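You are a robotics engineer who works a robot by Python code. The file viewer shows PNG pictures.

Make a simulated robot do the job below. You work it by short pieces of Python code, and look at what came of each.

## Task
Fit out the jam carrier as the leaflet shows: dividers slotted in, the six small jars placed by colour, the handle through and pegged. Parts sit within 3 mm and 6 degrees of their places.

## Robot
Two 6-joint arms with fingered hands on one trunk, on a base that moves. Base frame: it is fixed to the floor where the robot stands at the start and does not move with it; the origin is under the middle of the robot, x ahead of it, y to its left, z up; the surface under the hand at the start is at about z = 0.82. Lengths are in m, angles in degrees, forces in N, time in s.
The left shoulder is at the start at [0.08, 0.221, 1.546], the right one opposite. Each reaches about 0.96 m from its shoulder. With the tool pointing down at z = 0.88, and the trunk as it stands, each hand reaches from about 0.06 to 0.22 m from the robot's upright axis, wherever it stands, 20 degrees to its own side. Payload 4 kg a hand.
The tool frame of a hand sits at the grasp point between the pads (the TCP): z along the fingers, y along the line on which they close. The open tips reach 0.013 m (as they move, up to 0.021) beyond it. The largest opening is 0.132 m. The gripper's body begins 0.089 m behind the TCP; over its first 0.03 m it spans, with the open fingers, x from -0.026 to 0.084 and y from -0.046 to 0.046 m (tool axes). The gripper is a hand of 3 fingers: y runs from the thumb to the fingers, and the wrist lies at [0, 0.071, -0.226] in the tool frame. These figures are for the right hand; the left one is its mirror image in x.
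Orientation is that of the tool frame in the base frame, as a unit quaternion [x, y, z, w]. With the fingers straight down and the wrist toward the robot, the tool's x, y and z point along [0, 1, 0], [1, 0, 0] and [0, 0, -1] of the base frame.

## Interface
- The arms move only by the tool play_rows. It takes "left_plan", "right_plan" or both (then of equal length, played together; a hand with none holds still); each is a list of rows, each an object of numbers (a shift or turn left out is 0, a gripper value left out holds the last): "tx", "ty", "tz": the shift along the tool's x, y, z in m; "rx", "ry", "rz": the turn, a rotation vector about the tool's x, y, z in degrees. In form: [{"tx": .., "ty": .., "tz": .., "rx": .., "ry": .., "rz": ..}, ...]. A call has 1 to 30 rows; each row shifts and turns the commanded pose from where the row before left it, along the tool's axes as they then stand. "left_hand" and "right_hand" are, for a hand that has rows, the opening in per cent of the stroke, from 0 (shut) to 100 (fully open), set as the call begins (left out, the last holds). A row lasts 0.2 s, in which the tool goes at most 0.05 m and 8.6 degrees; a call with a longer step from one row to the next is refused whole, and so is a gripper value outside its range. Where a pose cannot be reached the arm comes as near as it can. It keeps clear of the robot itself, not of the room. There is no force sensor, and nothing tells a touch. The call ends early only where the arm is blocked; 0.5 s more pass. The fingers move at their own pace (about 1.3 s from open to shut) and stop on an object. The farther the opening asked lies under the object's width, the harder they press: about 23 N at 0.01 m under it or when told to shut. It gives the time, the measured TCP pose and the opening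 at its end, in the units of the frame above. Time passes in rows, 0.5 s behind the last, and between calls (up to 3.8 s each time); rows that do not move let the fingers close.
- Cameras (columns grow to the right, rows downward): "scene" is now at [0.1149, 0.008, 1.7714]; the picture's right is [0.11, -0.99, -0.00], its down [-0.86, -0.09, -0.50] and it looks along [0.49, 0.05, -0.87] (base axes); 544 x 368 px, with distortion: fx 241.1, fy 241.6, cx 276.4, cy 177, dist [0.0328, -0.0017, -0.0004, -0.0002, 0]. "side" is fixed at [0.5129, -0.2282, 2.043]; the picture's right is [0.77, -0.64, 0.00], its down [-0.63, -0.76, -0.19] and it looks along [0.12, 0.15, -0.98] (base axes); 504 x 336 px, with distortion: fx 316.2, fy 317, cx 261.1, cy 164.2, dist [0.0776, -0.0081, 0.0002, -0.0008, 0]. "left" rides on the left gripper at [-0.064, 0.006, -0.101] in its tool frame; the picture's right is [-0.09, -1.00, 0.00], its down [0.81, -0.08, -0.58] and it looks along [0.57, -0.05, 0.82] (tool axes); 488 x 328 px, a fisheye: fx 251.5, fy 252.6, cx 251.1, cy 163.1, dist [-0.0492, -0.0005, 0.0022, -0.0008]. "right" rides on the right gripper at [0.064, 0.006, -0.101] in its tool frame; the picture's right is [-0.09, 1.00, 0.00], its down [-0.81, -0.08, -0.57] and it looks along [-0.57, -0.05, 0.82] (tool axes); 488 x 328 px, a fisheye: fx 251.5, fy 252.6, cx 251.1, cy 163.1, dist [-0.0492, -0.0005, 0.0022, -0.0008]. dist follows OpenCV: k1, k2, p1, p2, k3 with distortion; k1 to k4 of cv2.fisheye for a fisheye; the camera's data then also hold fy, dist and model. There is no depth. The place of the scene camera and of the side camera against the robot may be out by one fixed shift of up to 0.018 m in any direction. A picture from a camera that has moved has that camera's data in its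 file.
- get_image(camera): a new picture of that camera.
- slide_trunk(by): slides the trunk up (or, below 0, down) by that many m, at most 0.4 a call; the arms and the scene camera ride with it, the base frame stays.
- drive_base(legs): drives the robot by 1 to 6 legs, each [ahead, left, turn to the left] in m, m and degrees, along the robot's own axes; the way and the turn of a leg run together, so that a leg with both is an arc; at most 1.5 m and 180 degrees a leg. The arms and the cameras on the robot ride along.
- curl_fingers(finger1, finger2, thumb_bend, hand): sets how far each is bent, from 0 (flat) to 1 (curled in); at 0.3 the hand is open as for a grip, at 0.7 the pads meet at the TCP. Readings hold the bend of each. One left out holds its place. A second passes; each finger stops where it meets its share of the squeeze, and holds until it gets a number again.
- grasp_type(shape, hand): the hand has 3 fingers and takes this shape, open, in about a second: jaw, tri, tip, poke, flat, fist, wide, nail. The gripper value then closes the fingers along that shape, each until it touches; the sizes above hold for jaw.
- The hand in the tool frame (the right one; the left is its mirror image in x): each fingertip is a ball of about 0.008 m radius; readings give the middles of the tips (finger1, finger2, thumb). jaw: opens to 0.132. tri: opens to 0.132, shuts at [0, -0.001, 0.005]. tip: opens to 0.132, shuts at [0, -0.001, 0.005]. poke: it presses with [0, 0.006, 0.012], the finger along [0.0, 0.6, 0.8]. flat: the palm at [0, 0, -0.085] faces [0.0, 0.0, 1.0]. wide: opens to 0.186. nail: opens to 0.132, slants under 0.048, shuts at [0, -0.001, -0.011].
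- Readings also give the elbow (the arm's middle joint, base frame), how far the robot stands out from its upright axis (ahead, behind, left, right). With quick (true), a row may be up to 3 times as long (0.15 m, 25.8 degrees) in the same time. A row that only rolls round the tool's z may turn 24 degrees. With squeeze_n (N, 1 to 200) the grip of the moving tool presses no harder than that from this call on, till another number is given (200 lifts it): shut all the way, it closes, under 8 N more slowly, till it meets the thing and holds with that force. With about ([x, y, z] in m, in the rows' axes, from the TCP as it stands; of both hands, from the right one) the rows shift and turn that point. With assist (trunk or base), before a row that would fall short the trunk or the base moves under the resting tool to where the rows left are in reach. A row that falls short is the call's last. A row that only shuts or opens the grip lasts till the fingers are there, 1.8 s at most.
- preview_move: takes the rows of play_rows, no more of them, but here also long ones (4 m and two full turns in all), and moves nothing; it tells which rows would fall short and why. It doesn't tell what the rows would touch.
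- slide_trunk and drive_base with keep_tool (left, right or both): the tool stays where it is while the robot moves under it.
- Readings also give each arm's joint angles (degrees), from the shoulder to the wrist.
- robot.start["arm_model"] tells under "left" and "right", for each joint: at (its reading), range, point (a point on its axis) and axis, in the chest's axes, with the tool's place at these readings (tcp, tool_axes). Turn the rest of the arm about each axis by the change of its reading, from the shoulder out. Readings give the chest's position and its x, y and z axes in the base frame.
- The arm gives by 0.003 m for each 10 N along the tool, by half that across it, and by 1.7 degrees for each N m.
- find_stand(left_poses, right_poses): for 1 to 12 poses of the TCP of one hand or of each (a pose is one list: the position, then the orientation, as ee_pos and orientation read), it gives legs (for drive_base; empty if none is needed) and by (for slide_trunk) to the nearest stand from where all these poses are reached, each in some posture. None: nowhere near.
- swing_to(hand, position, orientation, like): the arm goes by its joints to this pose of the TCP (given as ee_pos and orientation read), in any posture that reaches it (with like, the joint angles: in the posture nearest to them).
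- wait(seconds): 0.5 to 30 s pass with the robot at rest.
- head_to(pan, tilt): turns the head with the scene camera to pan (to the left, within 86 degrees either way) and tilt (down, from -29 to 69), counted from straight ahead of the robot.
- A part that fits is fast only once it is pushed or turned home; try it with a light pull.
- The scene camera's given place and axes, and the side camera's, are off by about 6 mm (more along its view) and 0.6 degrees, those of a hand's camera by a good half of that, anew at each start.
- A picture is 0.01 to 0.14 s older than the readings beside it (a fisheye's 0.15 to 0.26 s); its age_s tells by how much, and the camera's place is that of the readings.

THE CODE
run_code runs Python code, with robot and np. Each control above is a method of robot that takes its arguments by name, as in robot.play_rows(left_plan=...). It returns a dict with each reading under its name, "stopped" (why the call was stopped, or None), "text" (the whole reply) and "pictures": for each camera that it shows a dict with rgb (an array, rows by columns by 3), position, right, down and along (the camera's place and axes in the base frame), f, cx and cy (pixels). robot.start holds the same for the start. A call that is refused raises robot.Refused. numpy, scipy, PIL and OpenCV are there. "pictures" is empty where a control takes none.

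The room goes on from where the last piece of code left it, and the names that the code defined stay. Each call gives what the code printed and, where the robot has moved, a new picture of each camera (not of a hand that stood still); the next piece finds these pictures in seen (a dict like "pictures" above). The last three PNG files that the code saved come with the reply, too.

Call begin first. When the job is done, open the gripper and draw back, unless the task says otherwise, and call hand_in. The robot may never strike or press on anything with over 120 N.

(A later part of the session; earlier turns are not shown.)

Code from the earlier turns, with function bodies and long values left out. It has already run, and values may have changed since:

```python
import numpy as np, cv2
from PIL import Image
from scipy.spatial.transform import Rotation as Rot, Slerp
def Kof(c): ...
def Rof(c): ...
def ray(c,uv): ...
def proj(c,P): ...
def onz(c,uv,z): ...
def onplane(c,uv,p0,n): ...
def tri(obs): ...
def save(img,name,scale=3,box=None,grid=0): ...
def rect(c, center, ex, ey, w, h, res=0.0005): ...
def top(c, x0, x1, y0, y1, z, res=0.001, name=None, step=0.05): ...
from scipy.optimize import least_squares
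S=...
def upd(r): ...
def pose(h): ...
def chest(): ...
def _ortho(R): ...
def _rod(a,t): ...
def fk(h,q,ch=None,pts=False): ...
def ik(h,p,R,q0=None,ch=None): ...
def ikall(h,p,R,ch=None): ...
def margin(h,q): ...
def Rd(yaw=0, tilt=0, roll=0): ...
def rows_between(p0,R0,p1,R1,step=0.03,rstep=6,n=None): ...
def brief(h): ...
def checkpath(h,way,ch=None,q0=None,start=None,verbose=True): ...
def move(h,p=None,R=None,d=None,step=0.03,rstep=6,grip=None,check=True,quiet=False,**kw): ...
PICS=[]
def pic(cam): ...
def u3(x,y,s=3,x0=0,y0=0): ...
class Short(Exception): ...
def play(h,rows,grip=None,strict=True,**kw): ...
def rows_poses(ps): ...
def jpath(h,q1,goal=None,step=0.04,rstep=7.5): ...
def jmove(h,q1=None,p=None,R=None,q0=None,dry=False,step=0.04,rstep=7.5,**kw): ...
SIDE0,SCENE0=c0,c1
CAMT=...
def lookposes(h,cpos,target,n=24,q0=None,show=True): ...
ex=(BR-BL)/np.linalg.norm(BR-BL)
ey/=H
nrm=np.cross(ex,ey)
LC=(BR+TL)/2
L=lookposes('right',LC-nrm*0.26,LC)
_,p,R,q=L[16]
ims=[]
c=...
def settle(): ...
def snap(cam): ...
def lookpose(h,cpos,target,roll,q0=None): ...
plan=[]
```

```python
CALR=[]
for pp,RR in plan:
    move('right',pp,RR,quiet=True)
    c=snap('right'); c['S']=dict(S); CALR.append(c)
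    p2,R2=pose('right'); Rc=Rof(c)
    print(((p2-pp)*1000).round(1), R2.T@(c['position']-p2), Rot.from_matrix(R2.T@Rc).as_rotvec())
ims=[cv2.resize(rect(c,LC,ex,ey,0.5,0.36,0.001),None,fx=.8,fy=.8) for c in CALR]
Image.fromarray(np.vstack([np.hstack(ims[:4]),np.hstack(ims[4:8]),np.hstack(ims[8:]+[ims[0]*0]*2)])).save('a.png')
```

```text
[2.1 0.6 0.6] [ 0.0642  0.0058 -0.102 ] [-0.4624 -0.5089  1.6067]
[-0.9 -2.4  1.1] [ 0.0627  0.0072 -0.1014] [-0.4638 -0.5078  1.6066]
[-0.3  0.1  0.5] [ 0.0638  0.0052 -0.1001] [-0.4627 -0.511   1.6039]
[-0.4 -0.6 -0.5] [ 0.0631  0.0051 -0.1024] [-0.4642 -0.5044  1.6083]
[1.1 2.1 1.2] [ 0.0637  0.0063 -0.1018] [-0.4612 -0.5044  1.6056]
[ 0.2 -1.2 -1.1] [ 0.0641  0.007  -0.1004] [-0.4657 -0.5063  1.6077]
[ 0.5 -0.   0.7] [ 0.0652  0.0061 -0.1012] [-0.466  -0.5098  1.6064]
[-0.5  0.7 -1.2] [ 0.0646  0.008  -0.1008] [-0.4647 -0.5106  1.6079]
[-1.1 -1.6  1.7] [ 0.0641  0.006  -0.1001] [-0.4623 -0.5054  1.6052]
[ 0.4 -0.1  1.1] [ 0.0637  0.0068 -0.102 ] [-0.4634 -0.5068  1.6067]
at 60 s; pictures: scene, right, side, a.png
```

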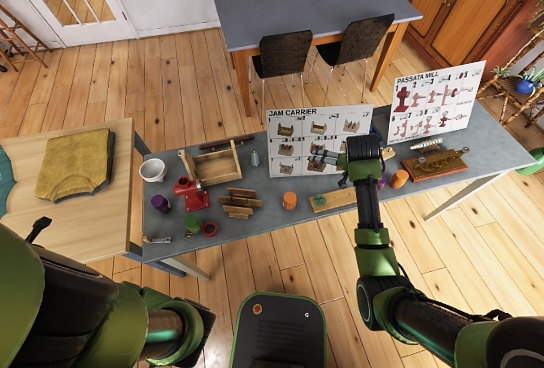

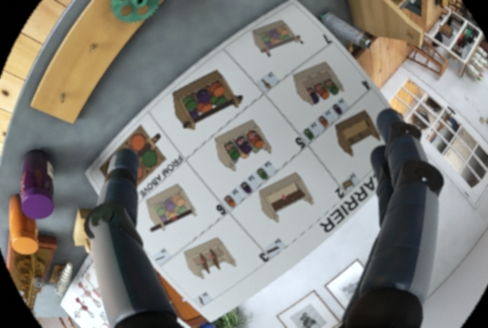

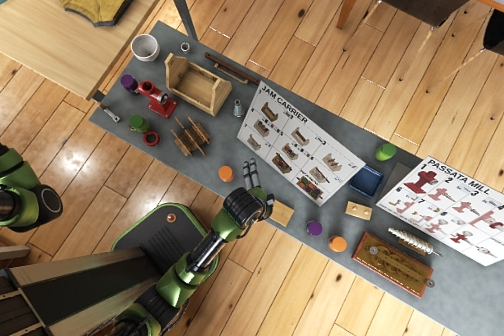

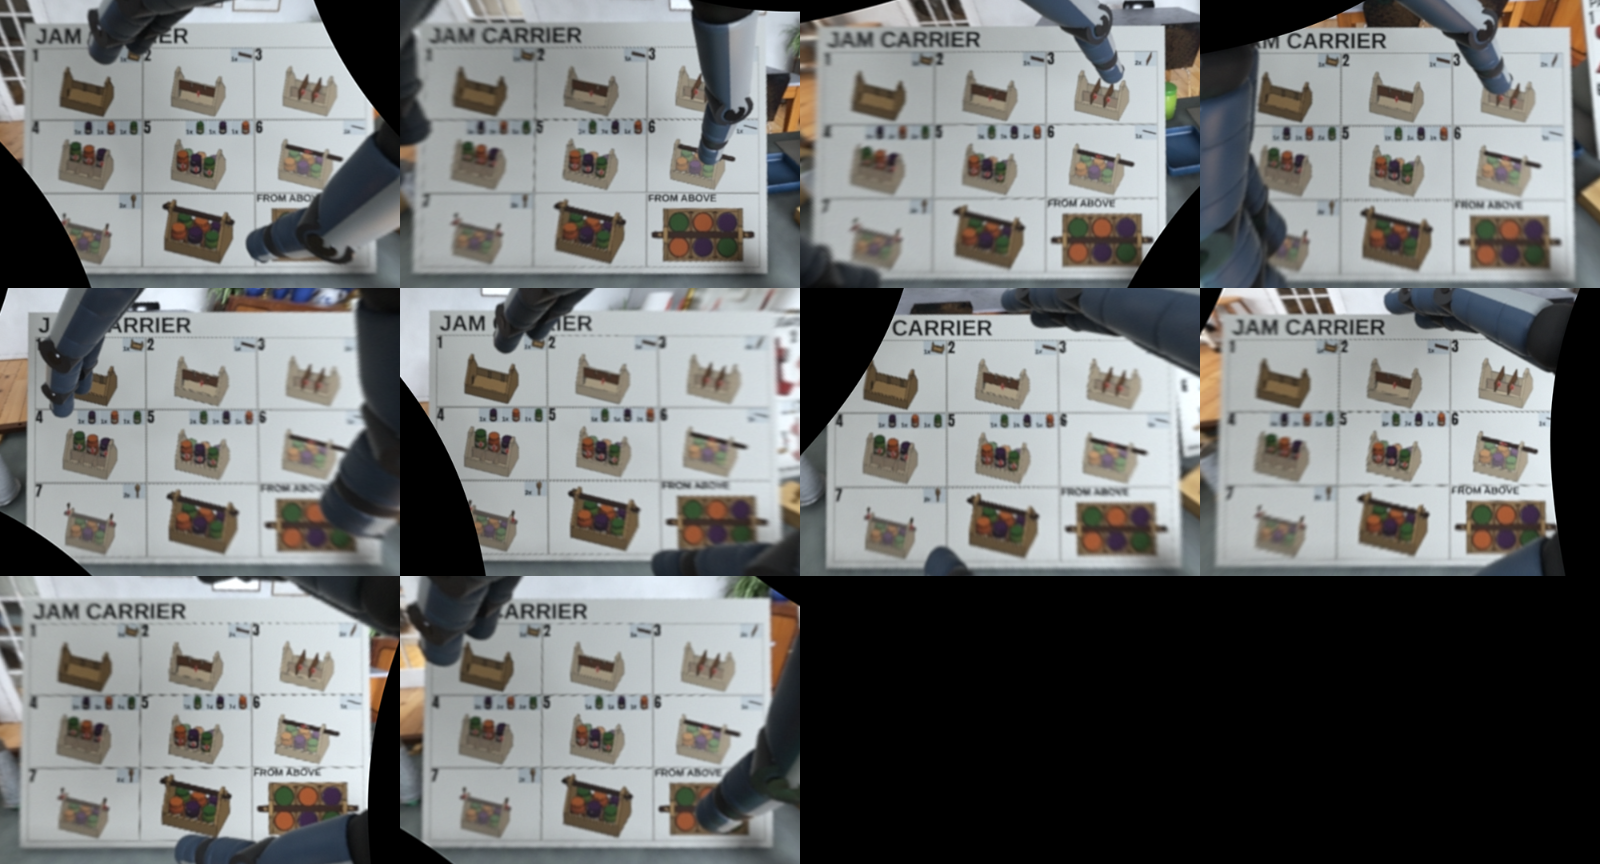

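```python
def fmask(c):
    m=np.full((328,488),255,np.uint8)
    if c['cam']=='right':
        cv2.fillPoly(m,[np.array([[105,140],[145,142],[148,230],[190,328],[95,328],[75,215]]),np.array([[370,100],[405,100],[450,170],[440,328],[330,328],[362,230],[362,140]])],0)
    elif c['cam']=='left':
        cv2.fillPoly(m,[np.array([[362,140],[402,142],[435,215],[415,328],[325,328],[360,230]]),np.array([[92,100],[130,100],[138,140],[138,230],[168,328],[62,328],[45,175]])],0)
    return m
def matchplane(cs,ref,LC,ex,ey,w,h,res=0.0006,box=None):
    G=[];M=[]
    for c in cs:
        g=cv2.cvtColor(rect(c,LC,ex,ey,w,h,res),cv2.COLOR_RGB2GRAY)
        cm=dict(c); cm['rgb']=fmask(c); mm=rect(cm,LC,ex,ey,w,h,res)>250
        G.append(g); M.append(cv2.erode(mm.astype(np.uint8),np.ones((31,31),np.uint8)))
    ny,nx=G[0].shape
    m0=M[ref].copy(); 
    b=np.zeros_like(m0); b[int(box[1]*ny):int(box[3]*ny),int(box[0]*nx):int(box[2]*nx)]=1
    pts=cv2.goodFeaturesToTrack(cv2.GaussianBlur(G[ref],(0,0),2),200,0.01,22,mask=m0*b,blockSize=11).reshape(-1,2)
    obs=[]
    for j,(x,y) in enumerate(pts.astype(int)):
        r=18; T=G[ref][y-r:y+r+1,x-r:x+r+1]
        if T.shape!=(2*r+1,2*r+1): continue
        for i,g in enumerate(G):
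            s=26
            if y-r-s<0 or x-r-s<0 or y+r+s+1>ny or x+r+s+1>nx: continue
            Rr=cv2.matchTemplate(g[y-r-s:y+r+s+1,x-r-s:x+r+s+1],T,cv2.TM_CCOEFF_NORMED)
            _,mx,_,(a,b_)=cv2.minMaxLoc(Rr)
            if mx<0.88 or a in(0,2*s) or b_ in(0,2*s): continue
            da=0.5*(Rr[b_,a-1]-Rr[b_,a+1])/(Rr[b_,a-1]-2*Rr[b_,a]+Rr[b_,a+1]); db=0.5*(Rr[b_-1,a]-Rr[b_+1,a])/(Rr[b_-1,a]-2*Rr[b_,a]+Rr[b_+1,a])
            X,Y=x+a-s+da,y+b_-s+db
            if not M[i][int(Y),int(X)]: continue
            P=LC+ex*(X-nx/2)*res+ey*(Y-ny/2)*res
            obs.append((i,j,proj(cs[i],P)))
    P0=np.array([LC+ex*(x-nx/2)*res+ey*(y-ny/2)*res for x,y in pts.astype(int)])
    return obs,P0
obsR,P0=matchplane(CALR,8,LC,ex,ey,0.5,0.36,box=(0.09,0.1,0.9,0.9))
print(len(obsR),len(P0),np.bincount([o[0] for o in obsR]))
def withpose(c,p,R):
    d=dict(c); d['position']=p; d['right'],d['down'],d['along']=R.T; return d
from scipy.sparse import lil_matrix
def ba(cs,obs,P0,poses,free=False,sp=0.0007,sr=0.1):
    cams=sorted(set(c['cam'] for c in cs)); n=len(cs)
    used=sorted(set(o[1] for o in obs)); idx={j:k for k,j in enumerate(used)}
    I=np.array([o[0] for o in obs]); J=np.array([idx[o[1]] for o in obs]); UV=np.array([o[2] for o in obs])
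    ab0=np.c_[(P0[used]-LC)@ex,(P0[used]-LC)@ey]
    k0=6*len(cams); k1=k0+3; k2=k1+6*n
    def unpack(x):
        ab=x[k2:].reshape(-1,2); pl=x[k0:k1]
        P=LC+ab[:,:1]*ex+ab[:,1:]*ey+(pl[0]+ab[:,:1]*pl[1]+ab[:,1:]*pl[2])*nrm
        out=[]
        for i,c in enumerate(cs):
            he=x[6*cams.index(c['cam']):][:6]; d=x[k1+6*i:][:6]; p,R=poses[i]
            out.append(withpose(c,p+R@he[:3]+d[:3],Rot.from_rotvec(d[3:]).as_matrix()@R@Rot.from_rotvec(he[3:]).as_matrix()))
        return P,out
    def f(x):
        P,out=unpack(x); r=np.zeros((len(obs),2))
        for i in range(n): r[I==i]=proj(out[i],P[J[I==i]])-UV[I==i]
        r=r/0.3; r=r/np.sqrt(np.sqrt(1+(r**2).sum(1,keepdims=True)/4))
        d=x[k1:k2].reshape(-1,6)
        return np.r_[r.ravel(),(d[:,:3]/sp).ravel(),(d[:,3:]/np.radians(sr)).ravel()]
    x0=np.r_[np.zeros(k2),ab0.ravel()]
    r=least_squares(f,x0,x_scale=0.001,method='lm',max_nfev=8000)
    P,out=unpack(r.x); e=np.concatenate([np.linalg.norm(proj(out[i],P[J[I==i]])-UV[I==i],axis=1) for i in range(n)])
    cov=np.linalg.inv(r.jac.T@r.jac); sd=np.sqrt(np.diag(cov))
    for k,cm in enumerate(cams): print(cm,'he mm',(r.x[6*k:6*k+3]*1000).round(2),'deg',np.degrees(r.x[6*k+3:6*k+6]).round(3),'sd',(sd[6*k:6*k+3]*1000).round(2),np.degrees(sd[6*k+3:6*k+6]).round(3))
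    d=r.x[k1:k2].reshape(-1,6); print('plane',r.x[k0:k1],'med px',np.median(e).round(3),'pose dev mm',(d[:,:3].std(0)*1000).round(2),'deg',np.degrees(d[:,3:].std(0)).round(3))
    return {cm:r.x[6*k:6*k+6] for k,cm in enumerate(cams)},d,P
import time; t0=time.time()
heA,dA,_=ba(CALR,obsR,P0,[(np.array(c['position']),Rof(c)) for c in CALR])
tm=np.mean([c['tool'][1].T@(c['position']-c['tool'][0]) for c in CALR],0); Rm=Rot.from_matrix([c['tool'][1].T@Rof(c) for c in CALR]).mean().as_matrix()
print(tm,Rm.T)
heB,dB,_=ba(CALR,obsR,P0,[(c['tool'][0]+c['tool'][1]@tm,c['tool'][1]@Rm) for c in CALR])
print(time.time()-t0); print(dA*1000)
```

```text
1293 166 [110 121 137 110 112 131 133 146 166 127]
right he mm [-1.81 -1.76 -6.71] deg [-0.131  0.146  0.153] sd [0.33 0.33 3.54] [0.047 0.048 0.094]
plane [-0.0141 -0.0011 -0.0188] med px 0.095 pose dev mm [0.48 0.31 0.39] deg [0.058 0.039 0.046]
[ 0.0639  0.0063 -0.1012] [[-0.0929  0.9957 -0.0008]
 [-0.8145 -0.0765 -0.5752]
 [-0.5727 -0.0527  0.818 ]]
right he mm [-2.42 -2.05 -7.76] deg [-0.152  0.158  0.156] sd [0.33 0.33 3.55] [0.047 0.048 0.094]
plane [-0.0146 -0.0011 -0.0184] med px 0.095 pose dev mm [0.43 0.33 0.34] deg [0.034 0.068 0.05 ]
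158.98917746543884
[[ 0.8056  0.5482  0.2686  1.3965  0.4303  0.4619]
 [ 0.0057 -0.379   0.0065 -0.109  -0.3828  0.4232]
 [ 0.068   0.0161  0.6747  0.8548  1.6708 -0.8222]
 [-0.3092  0.3382 -0.144   0.0216 -0.4438  0.7877]
 [-0.2725 -0.0193 -0.3872 -0.8881  0.1512 -0.0521]
 [-0.5671 -0.1487  0.0724 -1.5023  0.236  -1.431 ]
 [ 0.3219  0.2282  0.3003  0.9759 -0.4656  0.5315]
 [-0.7234 -0.4863 -0.3806  0.6903 -0.9148  0.8811]
 [ 0.7322 -0.2437  0.2761  0.8111  0.4244 -1.3152]
 [-0.0614  0.1462 -0.6859 -1.5353  0.1134  0.106 ]]
at 60 s; pictures: none, as the robot has not moved
```

```python
LC0=LC.copy()
# two more right views with long baseline
for off in [(0.13,0.0),(0.0,0.0),(-0.13,0.0)]:
    pp,RR=lookpose('right',LC-nrm*0.27+ex*off[0]-ey*0.03,LC+ex*off[0]-ey*0.03,265)
    move('right',pp,RR,quiet=True); c=snap('right'); CALR.append(c)
move('right',[0.56,-0.12,1.1],Rd(40,55))
jmove('right',p=[0.3,-0.55,1.17],R=Rd(-55,65),q0=[50,0,0,130,0,-100,0],dry=True)
jmove('right',p=[0.3,-0.55,1.17],R=Rd(-55,65),q0=[50,0,0,130,0,-100,0])
planL=[]
for off,tg,roll,dist in [((-0.13,-0.03),(-0.13,-0.03),110,0.28),((0,-0.03),(0,-0.03),110,0.28),((0.13,-0.03),(0.13,-0.03),110,0.28),((0.08,-0.08),(0,0),130,0.26),((0,-0.13),(0,0),190,0.25),((-0.15,-0.08),(-0.03,0),190,0.25),((-0.14,0),(0,0),150,0.25),((-0.13,-0.08),(0,0),90,0.26),((0.0,-0.12),(0,0),70,0.26),((0,0),(0,0),100,0.22),((0,-0.02),(0,0),130,0.33)]:
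    pp,RR=lookpose('left',LC-nrm*dist+ex*off[0]+ey*off[1],LC+ex*tg[0]+ey*tg[1],roll)
    tips=[pp+RR@np.array(v) for v in([0,0.085,0.01],[0,-0.085,0.01])]
    print(pp,[round(float((LC-t)@nrm),3) for t in tips],[round(float(t[2]),3) for t in tips], (pp+RR@[0,0.071,-0.226]).round(3))
    planL.append((pp,RR))
q,e=ik('left',*planL[0],[0,20,0,80,0,-80,50]); print(q,e)
checkpath('left',planL,q0=q,start=planL[0])
jmove('left',p=planL[0][0]+[-0.03,0,0.08],R=planL[0][1],q0=q,dry=True)
```

```text
t 69.4 right p [ 0.5615 -0.1184  1.1   ] z [ 0.628  0.532 -0.568] yaw 40.1 open 0.1319 q [-1.3, 1.2, 0.0, 114.9, 9.9, -103.9, -35.5]
    err mm [1.5 1.6 0. ] deg 0.47
q1 [ 56. -19.   0. 141.   0. -97.  -1.] rows 15
    [ 0.562 -0.118  1.1  ] [ 0.63  0.53 -0.57]
    [ 0.561 -0.193  1.105] [ 0.74  0.38 -0.56]
    [ 0.548 -0.266  1.112] [ 0.81  0.2  -0.54]
    [ 0.523 -0.335  1.12 ] [ 0.85  0.02 -0.53]
    [ 0.488 -0.398  1.129] [ 0.84 -0.17 -0.51]
    [ 0.443 -0.454  1.139] [ 0.8  -0.36 -0.48]
    [ 0.39  -0.5    1.151] [ 0.71 -0.53 -0.46]
    [ 0.331 -0.536  1.163] [ 0.59 -0.68 -0.44]
    [ 0.3  -0.55  1.17] [ 0.52 -0.74 -0.42]
t 73.2 right p [ 0.2969 -0.5515  1.1772] z [ 0.518 -0.748 -0.416] yaw -55.2 open 0.1319 q [58.3, -19.1, 0.0, 142.3, 1.3, -98.0, -2.6]
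[0.6266 0.0109 1.0545] [0.157, 0.148] [1.119, 0.979] [0.501 0.084 1.242]
[ 0.6483 -0.1172  1.0545] [0.157, 0.148] [1.119, 0.979] [ 0.523 -0.044  1.242]
[ 0.6699 -0.2454  1.0545] [0.157, 0.148] [1.119, 0.979] [ 0.544 -0.172  1.242]
[ 0.6726 -0.1597  1.063 ] [0.113, 0.17] [1.101, 1.008] [ 0.61  -0.141  1.291]
[ 0.6794 -0.1054  1.0846] [0.155, 0.128] [1.067, 1.083] [ 0.683 -0.198  1.303]
[ 0.6491 -0.0069  1.0603] [0.186, 0.093] [1.038, 1.064] [ 0.55  -0.063  1.268]
[ 0.6303 -0.0333  1.0185] [0.184, 0.095] [1.046, 0.975] [0.529 0.01  1.228]
[ 0.6446 -0.0376  1.0705] [0.154, 0.157] [1.132, 0.998] [0.61  0.116 1.247]
[ 0.6775 -0.1125  1.088 ] [0.112, 0.173] [1.134, 1.031] [0.563 0.012 1.254]
[ 0.6862 -0.1112  1.    ] [0.097, 0.088] [1.069, 0.921] [ 0.549 -0.022  1.172]
[ 0.5955 -0.125   1.0624] [0.204, 0.202] [1.108, 1.001] [ 0.502 -0.09   1.277]
[-17.8019  10.7434   0.      94.9033   1.8475 -90.5621 -15.4671] 2.5419859308772177e-13
  way [0.6266 0.0109 1.0545] q [-18.  11.   0.  95.   2. -91. -15.] err 0.0 margin 24 dq 0
  way [ 0.6483 -0.1172  1.0545] q [-31.  22.   0.  79.  -2. -86.  -3.] err 0.0 margin 24 dq 5
  way [ 0.6699 -0.2454  1.0545] q [-40.  40.   0.  49.  -4. -74.   7.] err 0.0 margin 24 dq 10
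  way [ 0.6726 -0.1597  1.063 ] q [-34.  47.   0.  44.  -0. -98.  11.] err 0.0 margin 17 dq 10
  way [ 0.6794 -0.1054  1.0846] q [-34.  66.   0.  12. -37. -96. -58.] err 36.3 margin 10 dq 17
  way [ 0.6491 -0.0069  1.0603] q [-32.  64.   0.   2. -53. -77. -71.] err 69.1 margin 0 dq 17
  way [ 0.6303 -0.0333  1.0185] q [-25.  62.   0.   2. -24. -67. -57.] err 98.4 margin 0 dq 17
  way [ 0.6446 -0.0376  1.0705] q [ -9.  62.   0.   2.  27. -81. -61.] err 67.2 margin 0 dq 17
  way [ 0.6775 -0.1125  1.088 ] q [-19.  64.   0.   2.  40. -71.  -3.] err 92.4 margin 0 dq 17
  way [ 0.6862 -0.1112  1.    ] q [-26.  56.   0.   2.  10. -45.  -9.] err 63.4 margin 0 dq 17
  way [ 0.5955 -0.125   1.0624] q [-37.  66.   0.   2. -12. -87.  -5.] err 92.7 margin 0 dq 17
q1 [ -19.   10.    0.  110.    2. -105.  -14.] rows 24
    [0.2   0.651 1.201] [ 0.24  0.88 -0.41]
    [0.325 0.618 1.187] [ 0.48  0.76 -0.44]
    [0.44  0.548 1.175] [ 0.68  0.57 -0.47]
    [0.533 0.444 1.163] [ 0.81  0.33 -0.49]
    [0.595 0.312 1.153] [ 0.85  0.06 -0.52]
    [0.617 0.164 1.143] [ 0.81 -0.2  -0.55]
    [0.597 0.011 1.135] [ 0.7  -0.43 -0.57]
    [0.597 0.011 1.135] [ 0.7  -0.43 -0.57]
at 73 s; pictures: scene, right, side
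```

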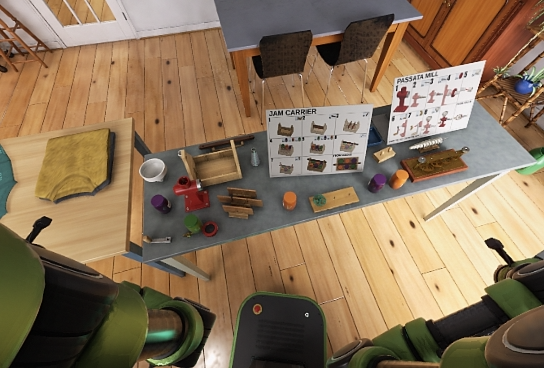

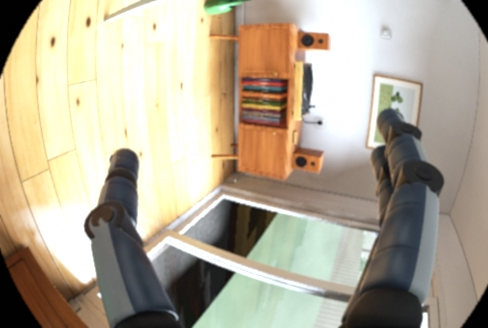

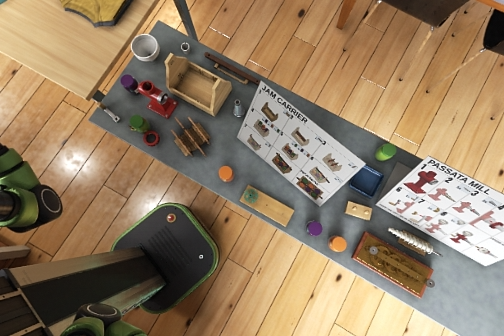

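```python
planL[4]=lookpose('left',LC-nrm*0.27+ex*-0.05+ey*-0.10,LC,170)
q,e=ik('left',*planL[0],[0,20,0,80,0,-80,50])
ok,_=checkpath('left',planL,q0=q,start=planL[0])
CALL=[]
if ok:
    jmove('left',p=planL[0][0]+[-0.03,0,0.08],R=planL[0][1],q0=q)
    for pp,RR in planL:
        move('left',pp,RR,quiet=True); CALL.append(snap('left'))
    ims=[cv2.resize(rect(c,LC,ex,ey,0.5,0.36,0.001),None,fx=.7,fy=.7) for c in CALL]
    Image.fromarray(np.vstack([np.hstack(ims[:4]),np.hstack(ims[4:8]),np.hstack(ims[8:]+[ims[0]*0])])).save('a.png')
```

```text
way [0.6266 0.0109 1.0545] q [-18.  11.   0.  95.   2. -91. -15.] err 0.0 margin 24 dq 0
  way [ 0.6483 -0.1172  1.0545] q [-31.  22.   0.  79.  -2. -86.  -3.] err 0.0 margin 24 dq 5
  way [ 0.6699 -0.2454  1.0545] q [-40.  40.   0.  49.  -4. -74.   7.] err 0.0 margin 24 dq 10
  way [ 0.6726 -0.1597  1.063 ] q [-34.  47.   0.  44.  -0. -98.  11.] err 0.0 margin 17 dq 10
  way [ 0.654  -0.0806  1.0777] q [ -32.   49.    0.   44.  -33. -104.  -63.] err 0.0 margin 9 dq 10
  way [ 0.6491 -0.0069  1.0603] q [-31.  28.   0.  74. -47. -85. -95.] err 0.0 margin 9 dq 10
  way [ 0.6303 -0.0333  1.0185] q [-25.  19.   0.  82. -22. -82. -64.] err 0.0 margin 9 dq 10
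  way [ 0.6446 -0.0376  1.0705] q [ -11.   26.    0.   73.   24. -100.  -39.] err 0.0 margin 9 dq 10
  way [ 0.6775 -0.1125  1.088 ] q [-23.  24.   0.  78.  30. -81.  23.] err 0.0 margin 9 dq 10
  way [ 0.6862 -0.1112  1.    ] q [-27.  25.   0.  63.   5. -67.  -2.] err 0.0 margin 9 dq 10
  way [ 0.5955 -0.125   1.0624] q [ -36.   24.    0.   82.  -11. -104.  -12.] err 0.0 margin 9 dq 10
t 79.0 left p [0.5974 0.0089 1.1345] z [ 0.697 -0.432 -0.572] yaw -36.2 open 0.1317 q [-19.3, 9.5, 0.0, 110.9, 1.6, -105.1, -13.5]
at 106 s; pictures: scene, left, side, a.png
```

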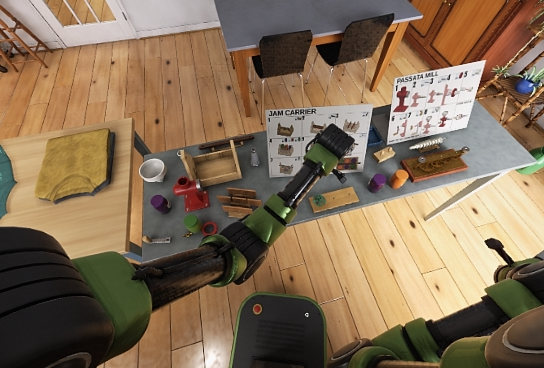

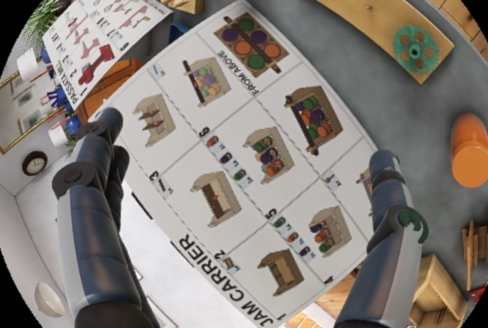

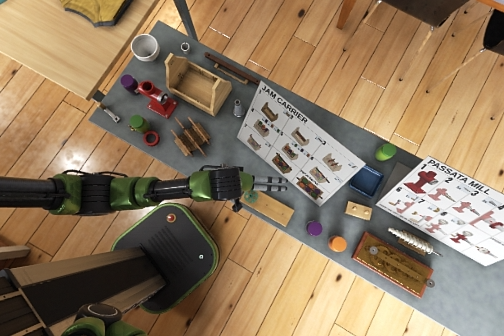

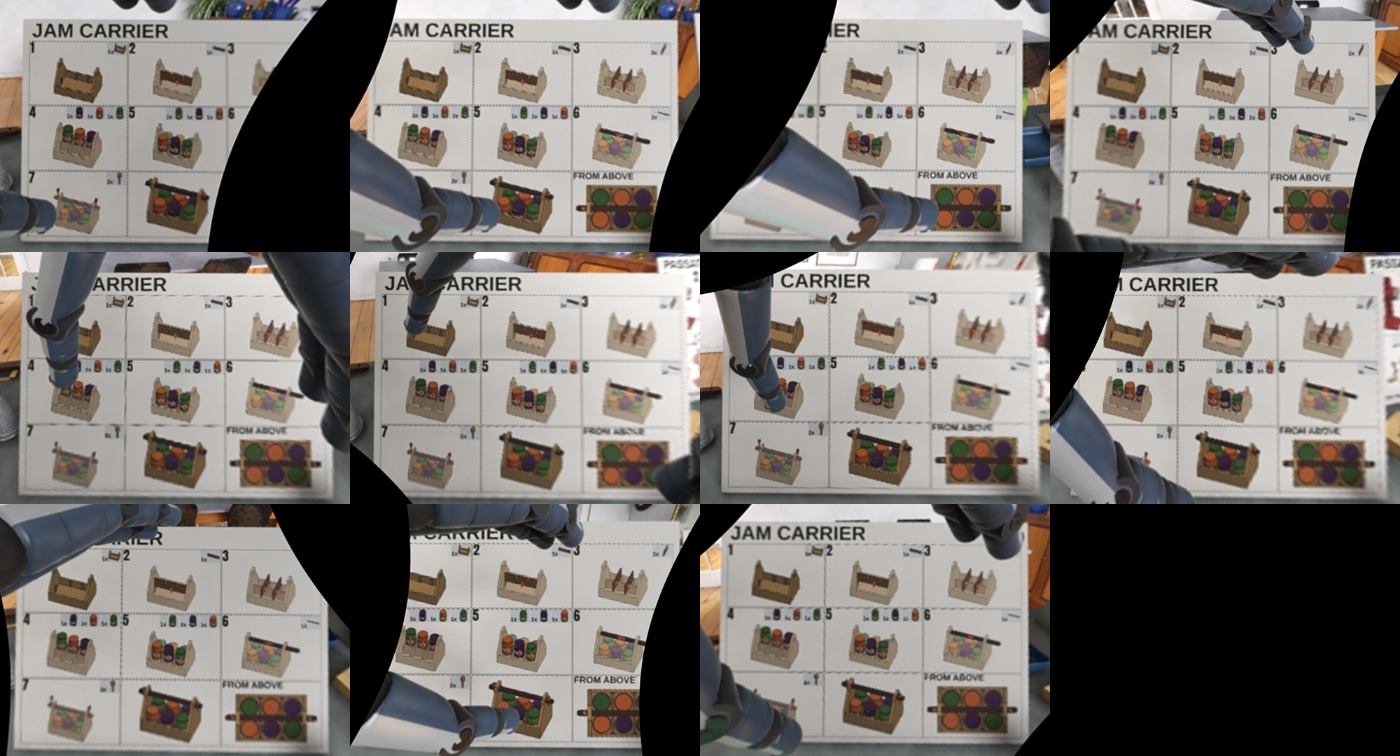

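```python
lib5=r'''
def withpose(c,p,R):
    d=dict(c); d['position']=np.array(p); d['right'],d['down'],d['along']=R.T; return d
def gn(f,x0,groups=None,spars=None,it=12,h=1e-6):
    from scipy.optimize._numdiff import approx_derivative, group_columns
    x=x0.copy(); lam=1e-6
    g=(spars,group_columns(spars)) if spars is not None else None
    for k in range(it):
        r=f(x); J=approx_derivative(f,x,method='2-point',abs_step=h,sparsity=g)
        A=(J.T@J); A=A.toarray() if hasattr(A,'toarray') else A; b=J.T@r
        while True:
            dx=-np.linalg.solve(A+lam*np.diag(np.diag(A)+1e-9),b)
            if (f(x+dx)**2).sum()<=(r**2).sum() or lam>1e3: break
            lam*=10
        x=x+dx; lam=max(lam/10,1e-9)
        if np.abs(dx).max()<1e-6: break
    return x,A
'''
open('lib5.py','w').write(lib5); exec(lib5)
def ba(cs,obs,P0,poses,sp=0.0005,sr=0.07):
    cams=sorted(set(c['cam'] for c in cs)); n=len(cs)
    used=sorted(set(o[1] for o in obs)); idx={j:k for k,j in enumerate(used)}
    I=np.array([o[0] for o in obs]); J=np.array([idx[o[1]] for o in obs]); UV=np.array([o[2] for o in obs])
    ab0=np.c_[(P0[used]-LC)@ex,(P0[used]-LC)@ey]
    k0=6*len(cams); k1=k0+3; k2=k1+6*n
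    def unpack(x):
        ab=x[k2:].reshape(-1,2); pl=x[k0:k1]
        P=LC+ab[:,:1]*ex+ab[:,1:]*ey+(pl[0]+ab[:,:1]*pl[1]+ab[:,1:]*pl[2])*nrm
        out=[]
        for i,c in enumerate(cs):
            he=x[6*cams.index(c['cam']):][:6]; d=x[k1+6*i:][:6]; p,R=poses[i]
            out.append(withpose(c,p+R@he[:3]+d[:3],Rot.from_rotvec(d[3:]).as_matrix()@R@Rot.from_rotvec(he[3:]).as_matrix()))
        return P,out
    def f(x):
        P,out=unpack(x); r=np.zeros((len(obs),2))
        for i in range(n): r[I==i]=proj(out[i],P[J[I==i]])-UV[I==i]
        r=r/0.25; r=r/np.sqrt(np.sqrt(1+(r**2).sum(1,keepdims=True)/4))
        d=x[k1:k2].reshape(-1,6)
        return np.r_[r.ravel(),(d/np.r_[[sp]*3,[np.radians(sr)]*3]).ravel()]
    x0=np.r_[np.zeros(k2),ab0.ravel()]
    Sp=np.zeros((2*len(obs)+6*n,len(x0)),bool)
    for m,(i,j) in enumerate(zip(I,J)):
        k=6*cams.index(cs[i]['cam']); Sp[2*m:2*m+2,k:k+6]=1; Sp[2*m:2*m+2,k0:k1]=1; Sp[2*m:2*m+2,k1+6*i:k1+6*i+6]=1; Sp[2*m:2*m+2,k2+2*j:k2+2*j+2]=1
    Sp[2*len(obs):,k1:k2]=np.eye(6*n)
    from scipy.sparse import csr_matrix
    x,A=gn(f,x0,spars=csr_matrix(Sp),it=20)
    P,out=unpack(x); e=np.concatenate([np.linalg.norm(proj(out[i],P[J[I==i]])-UV[I==i],axis=1) for i in range(n)])
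    sd=np.sqrt(np.diag(np.linalg.inv(A)))
    for k,cm in enumerate(cams): print(cm,'he mm',(x[6*k:6*k+3]*1000).round(2),'deg',np.degrees(x[6*k+3:6*k+6]).round(3),'sd',(sd[6*k:6*k+3]*1000).round(2),np.degrees(sd[6*k+3:6*k+6]).round(3))
    d=x[k1:k2].reshape(-1,6); print('plane',x[k0:k1],'med px',np.median(e).round(3),'pose dev mm',(d[:,:3].std(0)*1000).round(2),'deg',np.degrees(d[:,3:].std(0)).round(3))
    return {cm:x[6*k:6*k+6] for k,cm in enumerate(cams)},d,P,out
LC=LC0-0.007*nrm
CS=CALR+CALL
obs,P0=matchplane(CS,8,LC,ex,ey,0.5,0.36,box=(0.09,0.1,0.9,0.9)); print(np.bincount([o[0] for o in obs]))
MT={}
for h,cs in(('right',CALR),('left',CALL)):
    MT[h]=(np.mean([c['tool'][1].T@(c['position']-c['tool'][0]) for c in cs],0),Rot.from_matrix([c['tool'][1].T@Rof(c) for c in cs]).mean().as_matrix()); print(MT[h])
t0=time.time()
pa=[(np.array(c['position']),Rof(c)) for c in CS]; pb=[(c['tool'][0]+c['tool'][1]@MT[c['cam']][0],c['tool'][1]@MT[c['cam']][1]) for c in CS]
pm=[((a[0]+b[0])/2,Rot.from_matrix([a[1],b[1]]).mean().as_matrix()) for a,b in zip(pa,pb)]
for ps in(pa,pb,pm): he,d,Pl,out=ba(CS,obs,P0,ps)
print(time.time()-t0); print((d*1000).round(1))
```

```text
[112 115 134 106 109 132 131 142 165 127  95 130  86 102 126  73 133 103 124 123 121 126  87 137]
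(array([ 0.064 ,  0.0063, -0.101 ]), array([[-0.0927, -0.8145, -0.5727],
       [ 0.9957, -0.0763, -0.0526],
       [-0.0009, -0.5751,  0.8181]]))
(array([-0.0649,  0.0063, -0.1005]), array([[-0.0931,  0.8145,  0.5726],
       [-0.9957, -0.0762, -0.0536],
       [-0.    , -0.5751,  0.8181]]))
left he mm [ 0.47 -1.76  1.39] deg [-0.117  0.139 -0.369] sd [0.23 0.22 0.69] [0.033 0.033 0.053]
right he mm [-1.91 -1.64 -3.61] deg [-0.111  0.137  0.103] sd [0.21 0.2  0.69] [0.03  0.029 0.051]
plane [-0.0067 -0.0015 -0.0185] med px 0.104 pose dev mm [0.53 0.49 0.39] deg [0.054 0.039 0.04 ]
left he mm [ 0.8  -2.11  1.98] deg [-0.098  0.136 -0.282] sd [0.23 0.22 0.69] [0.033 0.033 0.053]
right he mm [-2.31 -1.9  -3.08] deg [-0.143  0.128  0.19 ] sd [0.21 0.2  0.69] [0.03  0.029 0.051]
plane [-0.0072 -0.0019 -0.0183] med px 0.105 pose dev mm [0.51 0.42 0.39] deg [0.032 0.054 0.059]
left he mm [ 0.63 -1.93  1.69] deg [-0.107  0.138 -0.326] sd [0.23 0.22 0.69] [0.033 0.033 0.053]
right he mm [-2.11 -1.77 -3.34] deg [-0.127  0.132  0.146] sd [0.21 0.2  0.69] [0.03  0.029 0.051]
plane [-0.0069 -0.0017 -0.0184] med px 0.104 pose dev mm [0.38 0.34 0.27] deg [0.034 0.031 0.038]
15.793262958526611
[[-0.1 -0.1  0.3  1.1  1.   0.5]
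 [-0.3 -0.1  0.1  0.2 -0.5  0.8]
 [ 0.1  0.1 -0.1  0.5  0.1 -0.2]
 [-0.4  0.5  0.1  0.4  0.2 -0.2]
 [-0.6 -0.1 -0.4 -0.7  1.3  0.5]
 [-0.4  0.1 -0.2 -1.  -0.7 -1.5]
 [-0.   0.5  0.3 -0.2 -0.  -0.9]
 [-0.4 -0.6 -0.1 -0.2 -0.3 -0.3]
 [ 0.9 -0.2 -0.1  0.5  0.2 -0.1]
 [-0.   0.1 -0.5 -1.4  0.7  0.3]
 [ 0.1 -0.1 -0.4  0.4 -0.2 -0.2]
 [ 0.5  0.   0.2  0.2 -0.   0.5]
 [ 0.2 -0.3 -0.  -0.2  0.3  0.4]
 [ 0.1  0.3 -0.  -0.4 -0.2 -0.9]
 [-0.1  0.4 -0.   0.1  0.6 -0.4]
 [ 0.2  0.1 -0.1  0.3  0.1 -0.3]
 [-0.3  0.3  0.3 -0.2 -0.2  0.6]
 [ 0.4 -0.1 -0.2 -0.5 -0.8  0.2]
 [-0.4  0.3  0.1 -0.2  0.2 -0.1]
 [ 0.1 -0.2  0.1 -0.  -0.1  1.6]
 [ 0.8 -0.1  0.4 -0.2 -0.7  0.9]
 [-0.  -0.9  0.5 -0.4 -0.3  0.4]
 [ 0.3 -0.5  0.3  1.4 -0.  -0.6]
 [-0.4  0.5 -0.5 -0.   1.1 -0.8]]
at 106 s; pictures: none, as the robot has not moved
```

```python
HE=he
import pickle; pickle.dump((HE,MT),open('cal.pkl','wb'))
lib6=r'''
def calib(c):
    h=c['cam']; tp,tR=c['tool']; t,Rm=MT[h]
    p=(np.array(c['position'])+tp+tR@t)/2; R=Rot.from_matrix([Rof(c),tR@Rm]).mean().as_matrix()
    d=withpose(c,p+R@HE[h][:3],R@Rot.from_rotvec(HE[h][3:]).as_matrix())
    Rt=R@Rm.T; d['tool']=(p-Rt@t,Rt); d['raw']=c; return d
def settle(s=0.5): return upd(robot.wait(seconds=s))
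def snap(cam,wait=True):
    if wait: settle()
    c=pic(cam); c['S']=dict(S)
    if cam in('left','right'): c=calib(c); PICS[-1]=c
    return c
def camat(h,p,R):
    t,Rm=MT[h]; Rc=R@Rm; c=dict(robot.start['pictures'][h]); c['cam']=h
    return withpose(c,p+R@t+Rc@HE[h][:3],Rc@Rot.from_rotvec(HE[h][3:]).as_matrix())
def lookpose(h,cpos,target,roll):
    cpos=np.array(cpos,float); a=np.array(target,float)-cpos; a/=np.linalg.norm(a)
    r=np.cross(a,[0,0,1.]) if abs(a[2])<.98 else np.cross(a,[1.,0,0]); r/=np.linalg.norm(r); d=np.cross(a,r)
    t,Rc=MT[h]
    R=np.array([r,d,a]).T@Rot.from_euler('z',roll,degrees=True).as_matrix()@Rc.T
    return cpos-R@t,R
def bestlook(h,cpos,target,q0=None,n=24,minm=12):
    q0=np.array(S[h+'_joint angles'] if q0 is None else q0); best=None
    for k in range(n):
        p,R=lookpose(h,cpos,target,k*360/n); q,e=ik(h,p,R,q0)
        if e<1 and margin(h,q)>minm:
            cost=np.linalg.norm((q-q0)*[1,1,1,1,1,1,.6])
            if best is None or cost<best[0]: best=(cost,p,R,q)
    return None if best is None else best[1:]
def lowest(p,R):
    pts=np.array([[.02,.085,.012],[-.02,.085,.012],[0,-.085,.012]])
    return p+pts@R.T
'''
open('lib6.py','w').write(lib6); exec(lib6)
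for n,a,b in [('carrier top L',(251.5*4/4,0),(0,0))][:0]: pass
save(SIDE0,'a.png',7,(90,20,260,170),10)
save(SCENE0,'b.png',8,(135,120,275,250),10)
```

```text
at 106 s; pictures: a.png, b.png
```

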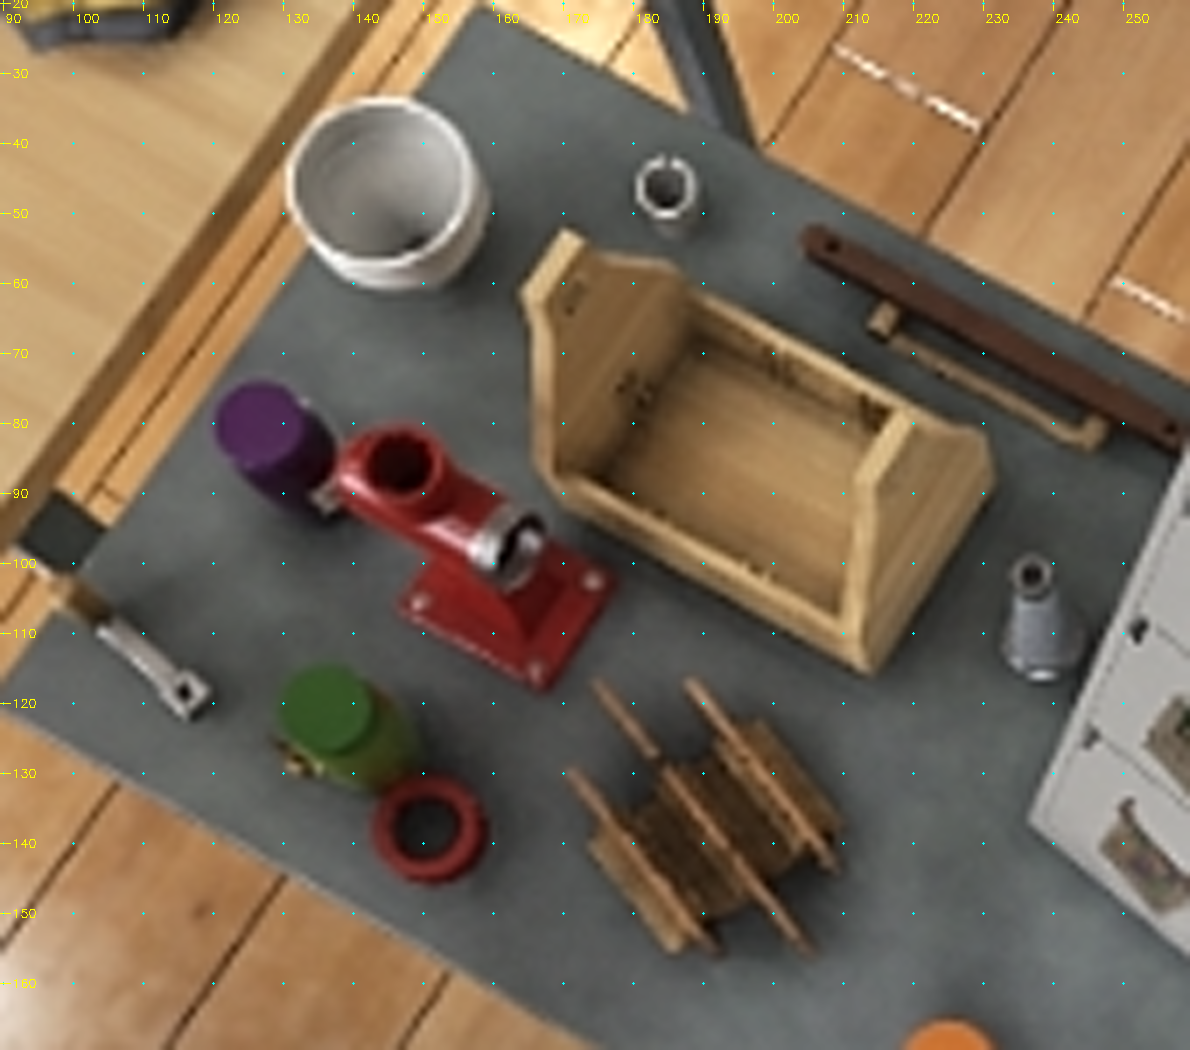

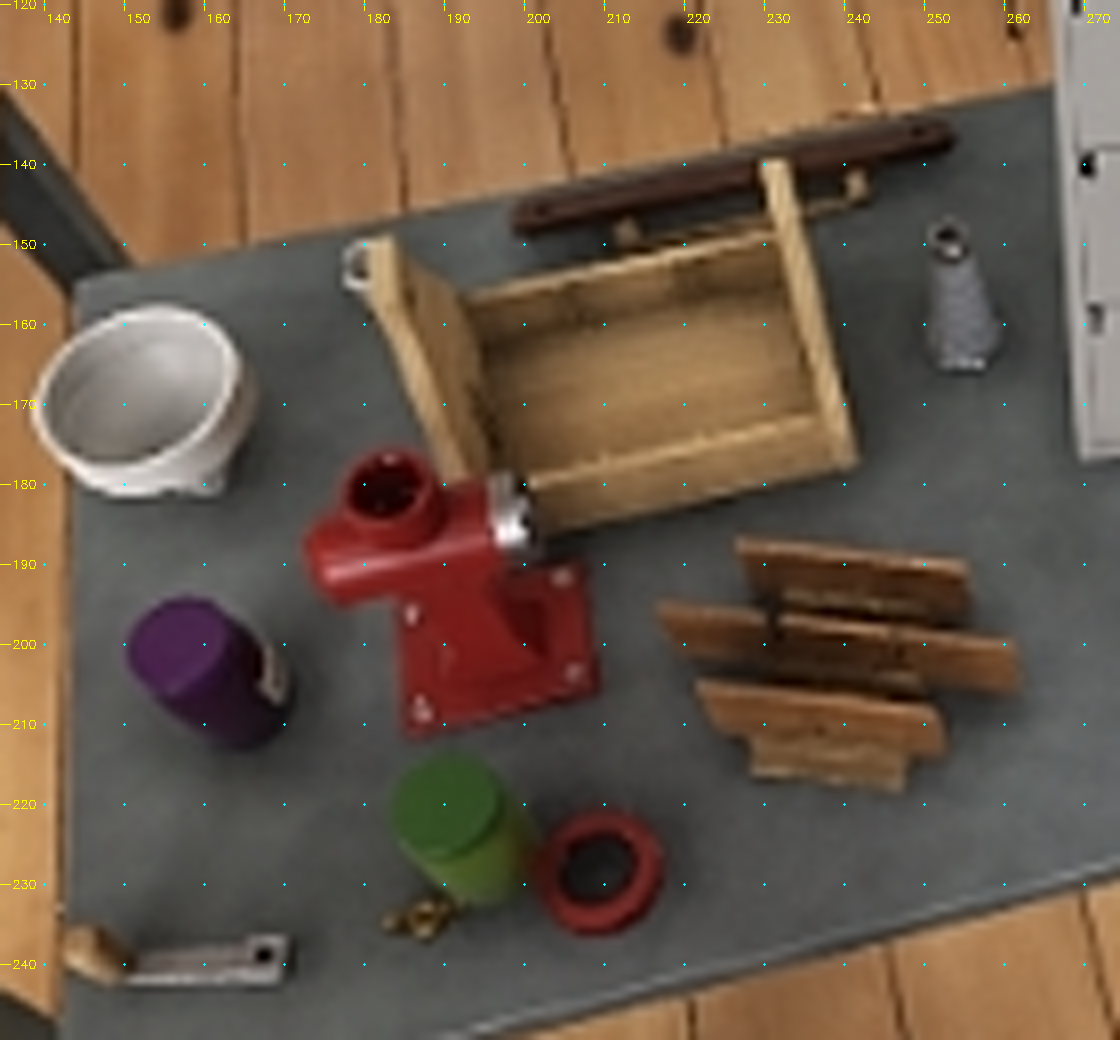

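```python
for n,a,b in [('mill top',(183,180.5),(147,86)),('carrier topL',(182,149.5),(170.5,53)),('carrier topR',(231,140),(217.5,78.5)),('handle hole L',(202,146),(208.3,54.5)),('long div L',(217,195.3),(175,117))]:
    print(n,tri([(SCENE0,a),(SIDE0,b)]))
CC=np.array([0.665,0.345,0.87])
views=[([0.50,0.10,1.10],[0.53,0.21,0.85]),([0.40,0.20,1.10],[0.53,0.21,0.85]),([0.52,0.25,1.16],[0.6,0.28,0.85]),([0.60,0.20,1.14],CC),([0.66,0.34,1.19],CC+[0.01,0,0]),([0.52,0.33,1.17],CC),([0.58,0.50,1.16],CC),([0.72,0.45,1.16],CC),([0.76,0.30,1.17],CC)]
q=np.array(S['left_joint angles']); SV=[]
for cp,tg in views:
    b=bestlook('left',cp,tg,q)
    if b is None: print('none',cp); continue
    p,R,q=b; SV.append(b); print(cp,p.round(3),R[:,2].round(2),q.round(0),'low',lowest(p,R).round(2).tolist())
```

```text
mill top (array([0.5141, 0.4066, 0.9762]), [0.6857837550549714, 0.7481751586781937])
carrier topL (array([0.6546, 0.4546, 0.9757]), [0.959046944724957, 1.1089235803818753])
carrier topR (array([0.7239, 0.2682, 0.9774]), [1.306555176390328, 1.554542700117791])
handle hole L (array([0.7925, 0.4512, 0.8197]), [0.8495164433130916, 1.0292436562798732])
long div L (array([0.5211, 0.3054, 0.8571]), [0.9066698868336571, 0.9943924074735333])
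[0.5, 0.1, 1.1] [0.517 0.146 0.99 ] [ 0.59  0.05 -0.81] [ -6.  -5.   0. 107.  24. -92.  47.] low [[0.56, 0.22, 1.01], [0.58, 0.19, 1.03], [0.48, 0.09, 0.94]]
[0.4, 0.2, 1.1] [0.458 0.201 0.995] [ 0.77 -0.35 -0.54] [ 24. -16.   0. 107.  48. -96.  -1.] low [[0.51, 0.27, 1.01], [0.52, 0.24, 1.04], [0.42, 0.14, 0.95]]
[0.52, 0.25, 1.16] [0.554 0.259 1.045] [ 0.71 -0.17 -0.68] [  22.   -1.    0.  105.   48. -100.   29.] low [[0.59, 0.34, 1.04], [0.61, 0.32, 1.07], [0.52, 0.18, 1.02]]
[0.6, 0.2, 1.14] [0.629 0.253 1.037] [ 0.69  0.14 -0.71] [  7.   8.   0.  98.  23. -91.  37.] low [[0.66, 0.33, 1.07], [0.68, 0.3, 1.08], [0.6, 0.19, 0.98]]
[0.66, 0.34, 1.19] [0.67  0.343 1.071] [ 0.59  0.16 -0.79] [ 19.  15.   0.  91.  43. -80.  69.] low [[0.65, 0.43, 1.05], [0.68, 0.43, 1.08], [0.69, 0.26, 1.06]]
[0.52, 0.33, 1.17] [0.576 0.336 1.064] [ 0.87  0.09 -0.48] [ 29.  -6.   0. 104.  61. -74.  33.] low [[0.57, 0.42, 1.05], [0.59, 0.42, 1.08], [0.59, 0.25, 1.05]]
[0.58, 0.5, 1.16] [0.613 0.448 1.057] [ 0.63  0.01 -0.78] [ 38.  10.   0.  89.  68. -69.  80.] low [[0.56, 0.49, 1.0], [0.58, 0.52, 1.02], [0.67, 0.39, 1.09]]
[0.72, 0.45, 1.16] [0.703 0.412 1.048] [ 0.33  0.   -0.95] [ 26.  32.   0.  64.  49. -79.  86.] low [[0.65, 0.48, 1.02], [0.68, 0.5, 1.03], [0.75, 0.34, 1.05]]
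[0.76, 0.3, 1.17] [0.728 0.317 1.056] [ 0.3   0.17 -0.94] [ 12.  37.   0.  61.  32. -91.  71.] low [[0.72, 0.4, 1.06], [0.75, 0.4, 1.07], [0.73, 0.24, 1.03]]
at 106 s; pictures: none, as the robot has not moved
```

```python
SV[6]=(SV[6][0]+[0,0,0.03],SV[6][1],SV[6][2])
SUR=[]
for p,R,q in SV:
    jmove('left',p=p,R=R,q0=q); SUR.append(snap('left'))
def sheet(cs,name,cols=3,scale=1.0):
    ims=[cv2.resize(np.asarray(c['rgb'] if isinstance(c,dict) else c),None,fx=scale,fy=scale,interpolation=cv2.INTER_CUBIC) for c in cs]
    while len(ims)%cols: ims.append(ims[0]*0)
    Image.fromarray(np.vstack([np.hstack(ims[i:i+cols]) for i in range(0,len(ims),cols)])).save(name)
sheet(SUR[:4],'a.png',2,1.7); sheet(SUR[4:8],'b.png',2,1.7)
```

```text
t 109.4 left p [0.5175 0.1443 0.9899] z [ 0.589  0.04  -0.807] yaw 52.8 open 0.1317 q [-5.9, -5.6, 0.0, 107.5, 24.7, -92.5, 47.2]
t 111.5 left p [0.4573 0.2    0.9941] z [ 0.766 -0.35  -0.539] yaw 49.4 open 0.1317 q [23.5, -17.0, 0.0, 107.9, 47.9, -96.2, -1.4]
t 113.4 left p [0.5542 0.2625 1.0457] z [ 0.713 -0.168 -0.681] yaw 63.0 open 0.1317 q [22.2, -1.1, 0.0, 105.3, 48.1, -100.4, 29.4]
t 115.3 left p [0.6279 0.2527 1.0391] z [ 0.699  0.142 -0.701] yaw 60.8 open 0.1317 q [7.0, 6.5, 0.0, 99.8, 23.0, -91.6, 37.4]
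t 117.7 left p [0.6671 0.344  1.0703] z [ 0.591  0.16  -0.791] yaw 100.6 open 0.1317 q [19.5, 14.0, 0.0, 92.8, 42.8, -80.3, 68.8]
t 119.8 left p [0.5792 0.3356 1.0634] z [ 0.87   0.095 -0.484] yaw 93.7 open 0.1317 q [28.8, -6.7, 0.0, 104.8, 60.9, -73.5, 33.3]
t 122.4 left p [0.6113 0.447  1.0861] z [ 0.63   0.002 -0.776] yaw 130.7 open 0.1317 q [38.4, 9.7, 0.0, 94.3, 66.2, -71.4, 85.5]
t 124.4 left p [0.7032 0.4124 1.0494] z [ 0.328  0.004 -0.945] yaw 119.2 open 0.1317 q [26.1, 31.5, 0.0, 65.9, 48.9, -79.7, 86.8]
t 126.6 left p [0.7274 0.3172 1.0547] z [ 0.299  0.178 -0.938] yaw 88.1 open 0.1317 q [12.3, 35.7, 0.0, 63.8, 31.9, -92.2, 71.4]
at 127 s; pictures: scene, left, side, a.png, b.png
```

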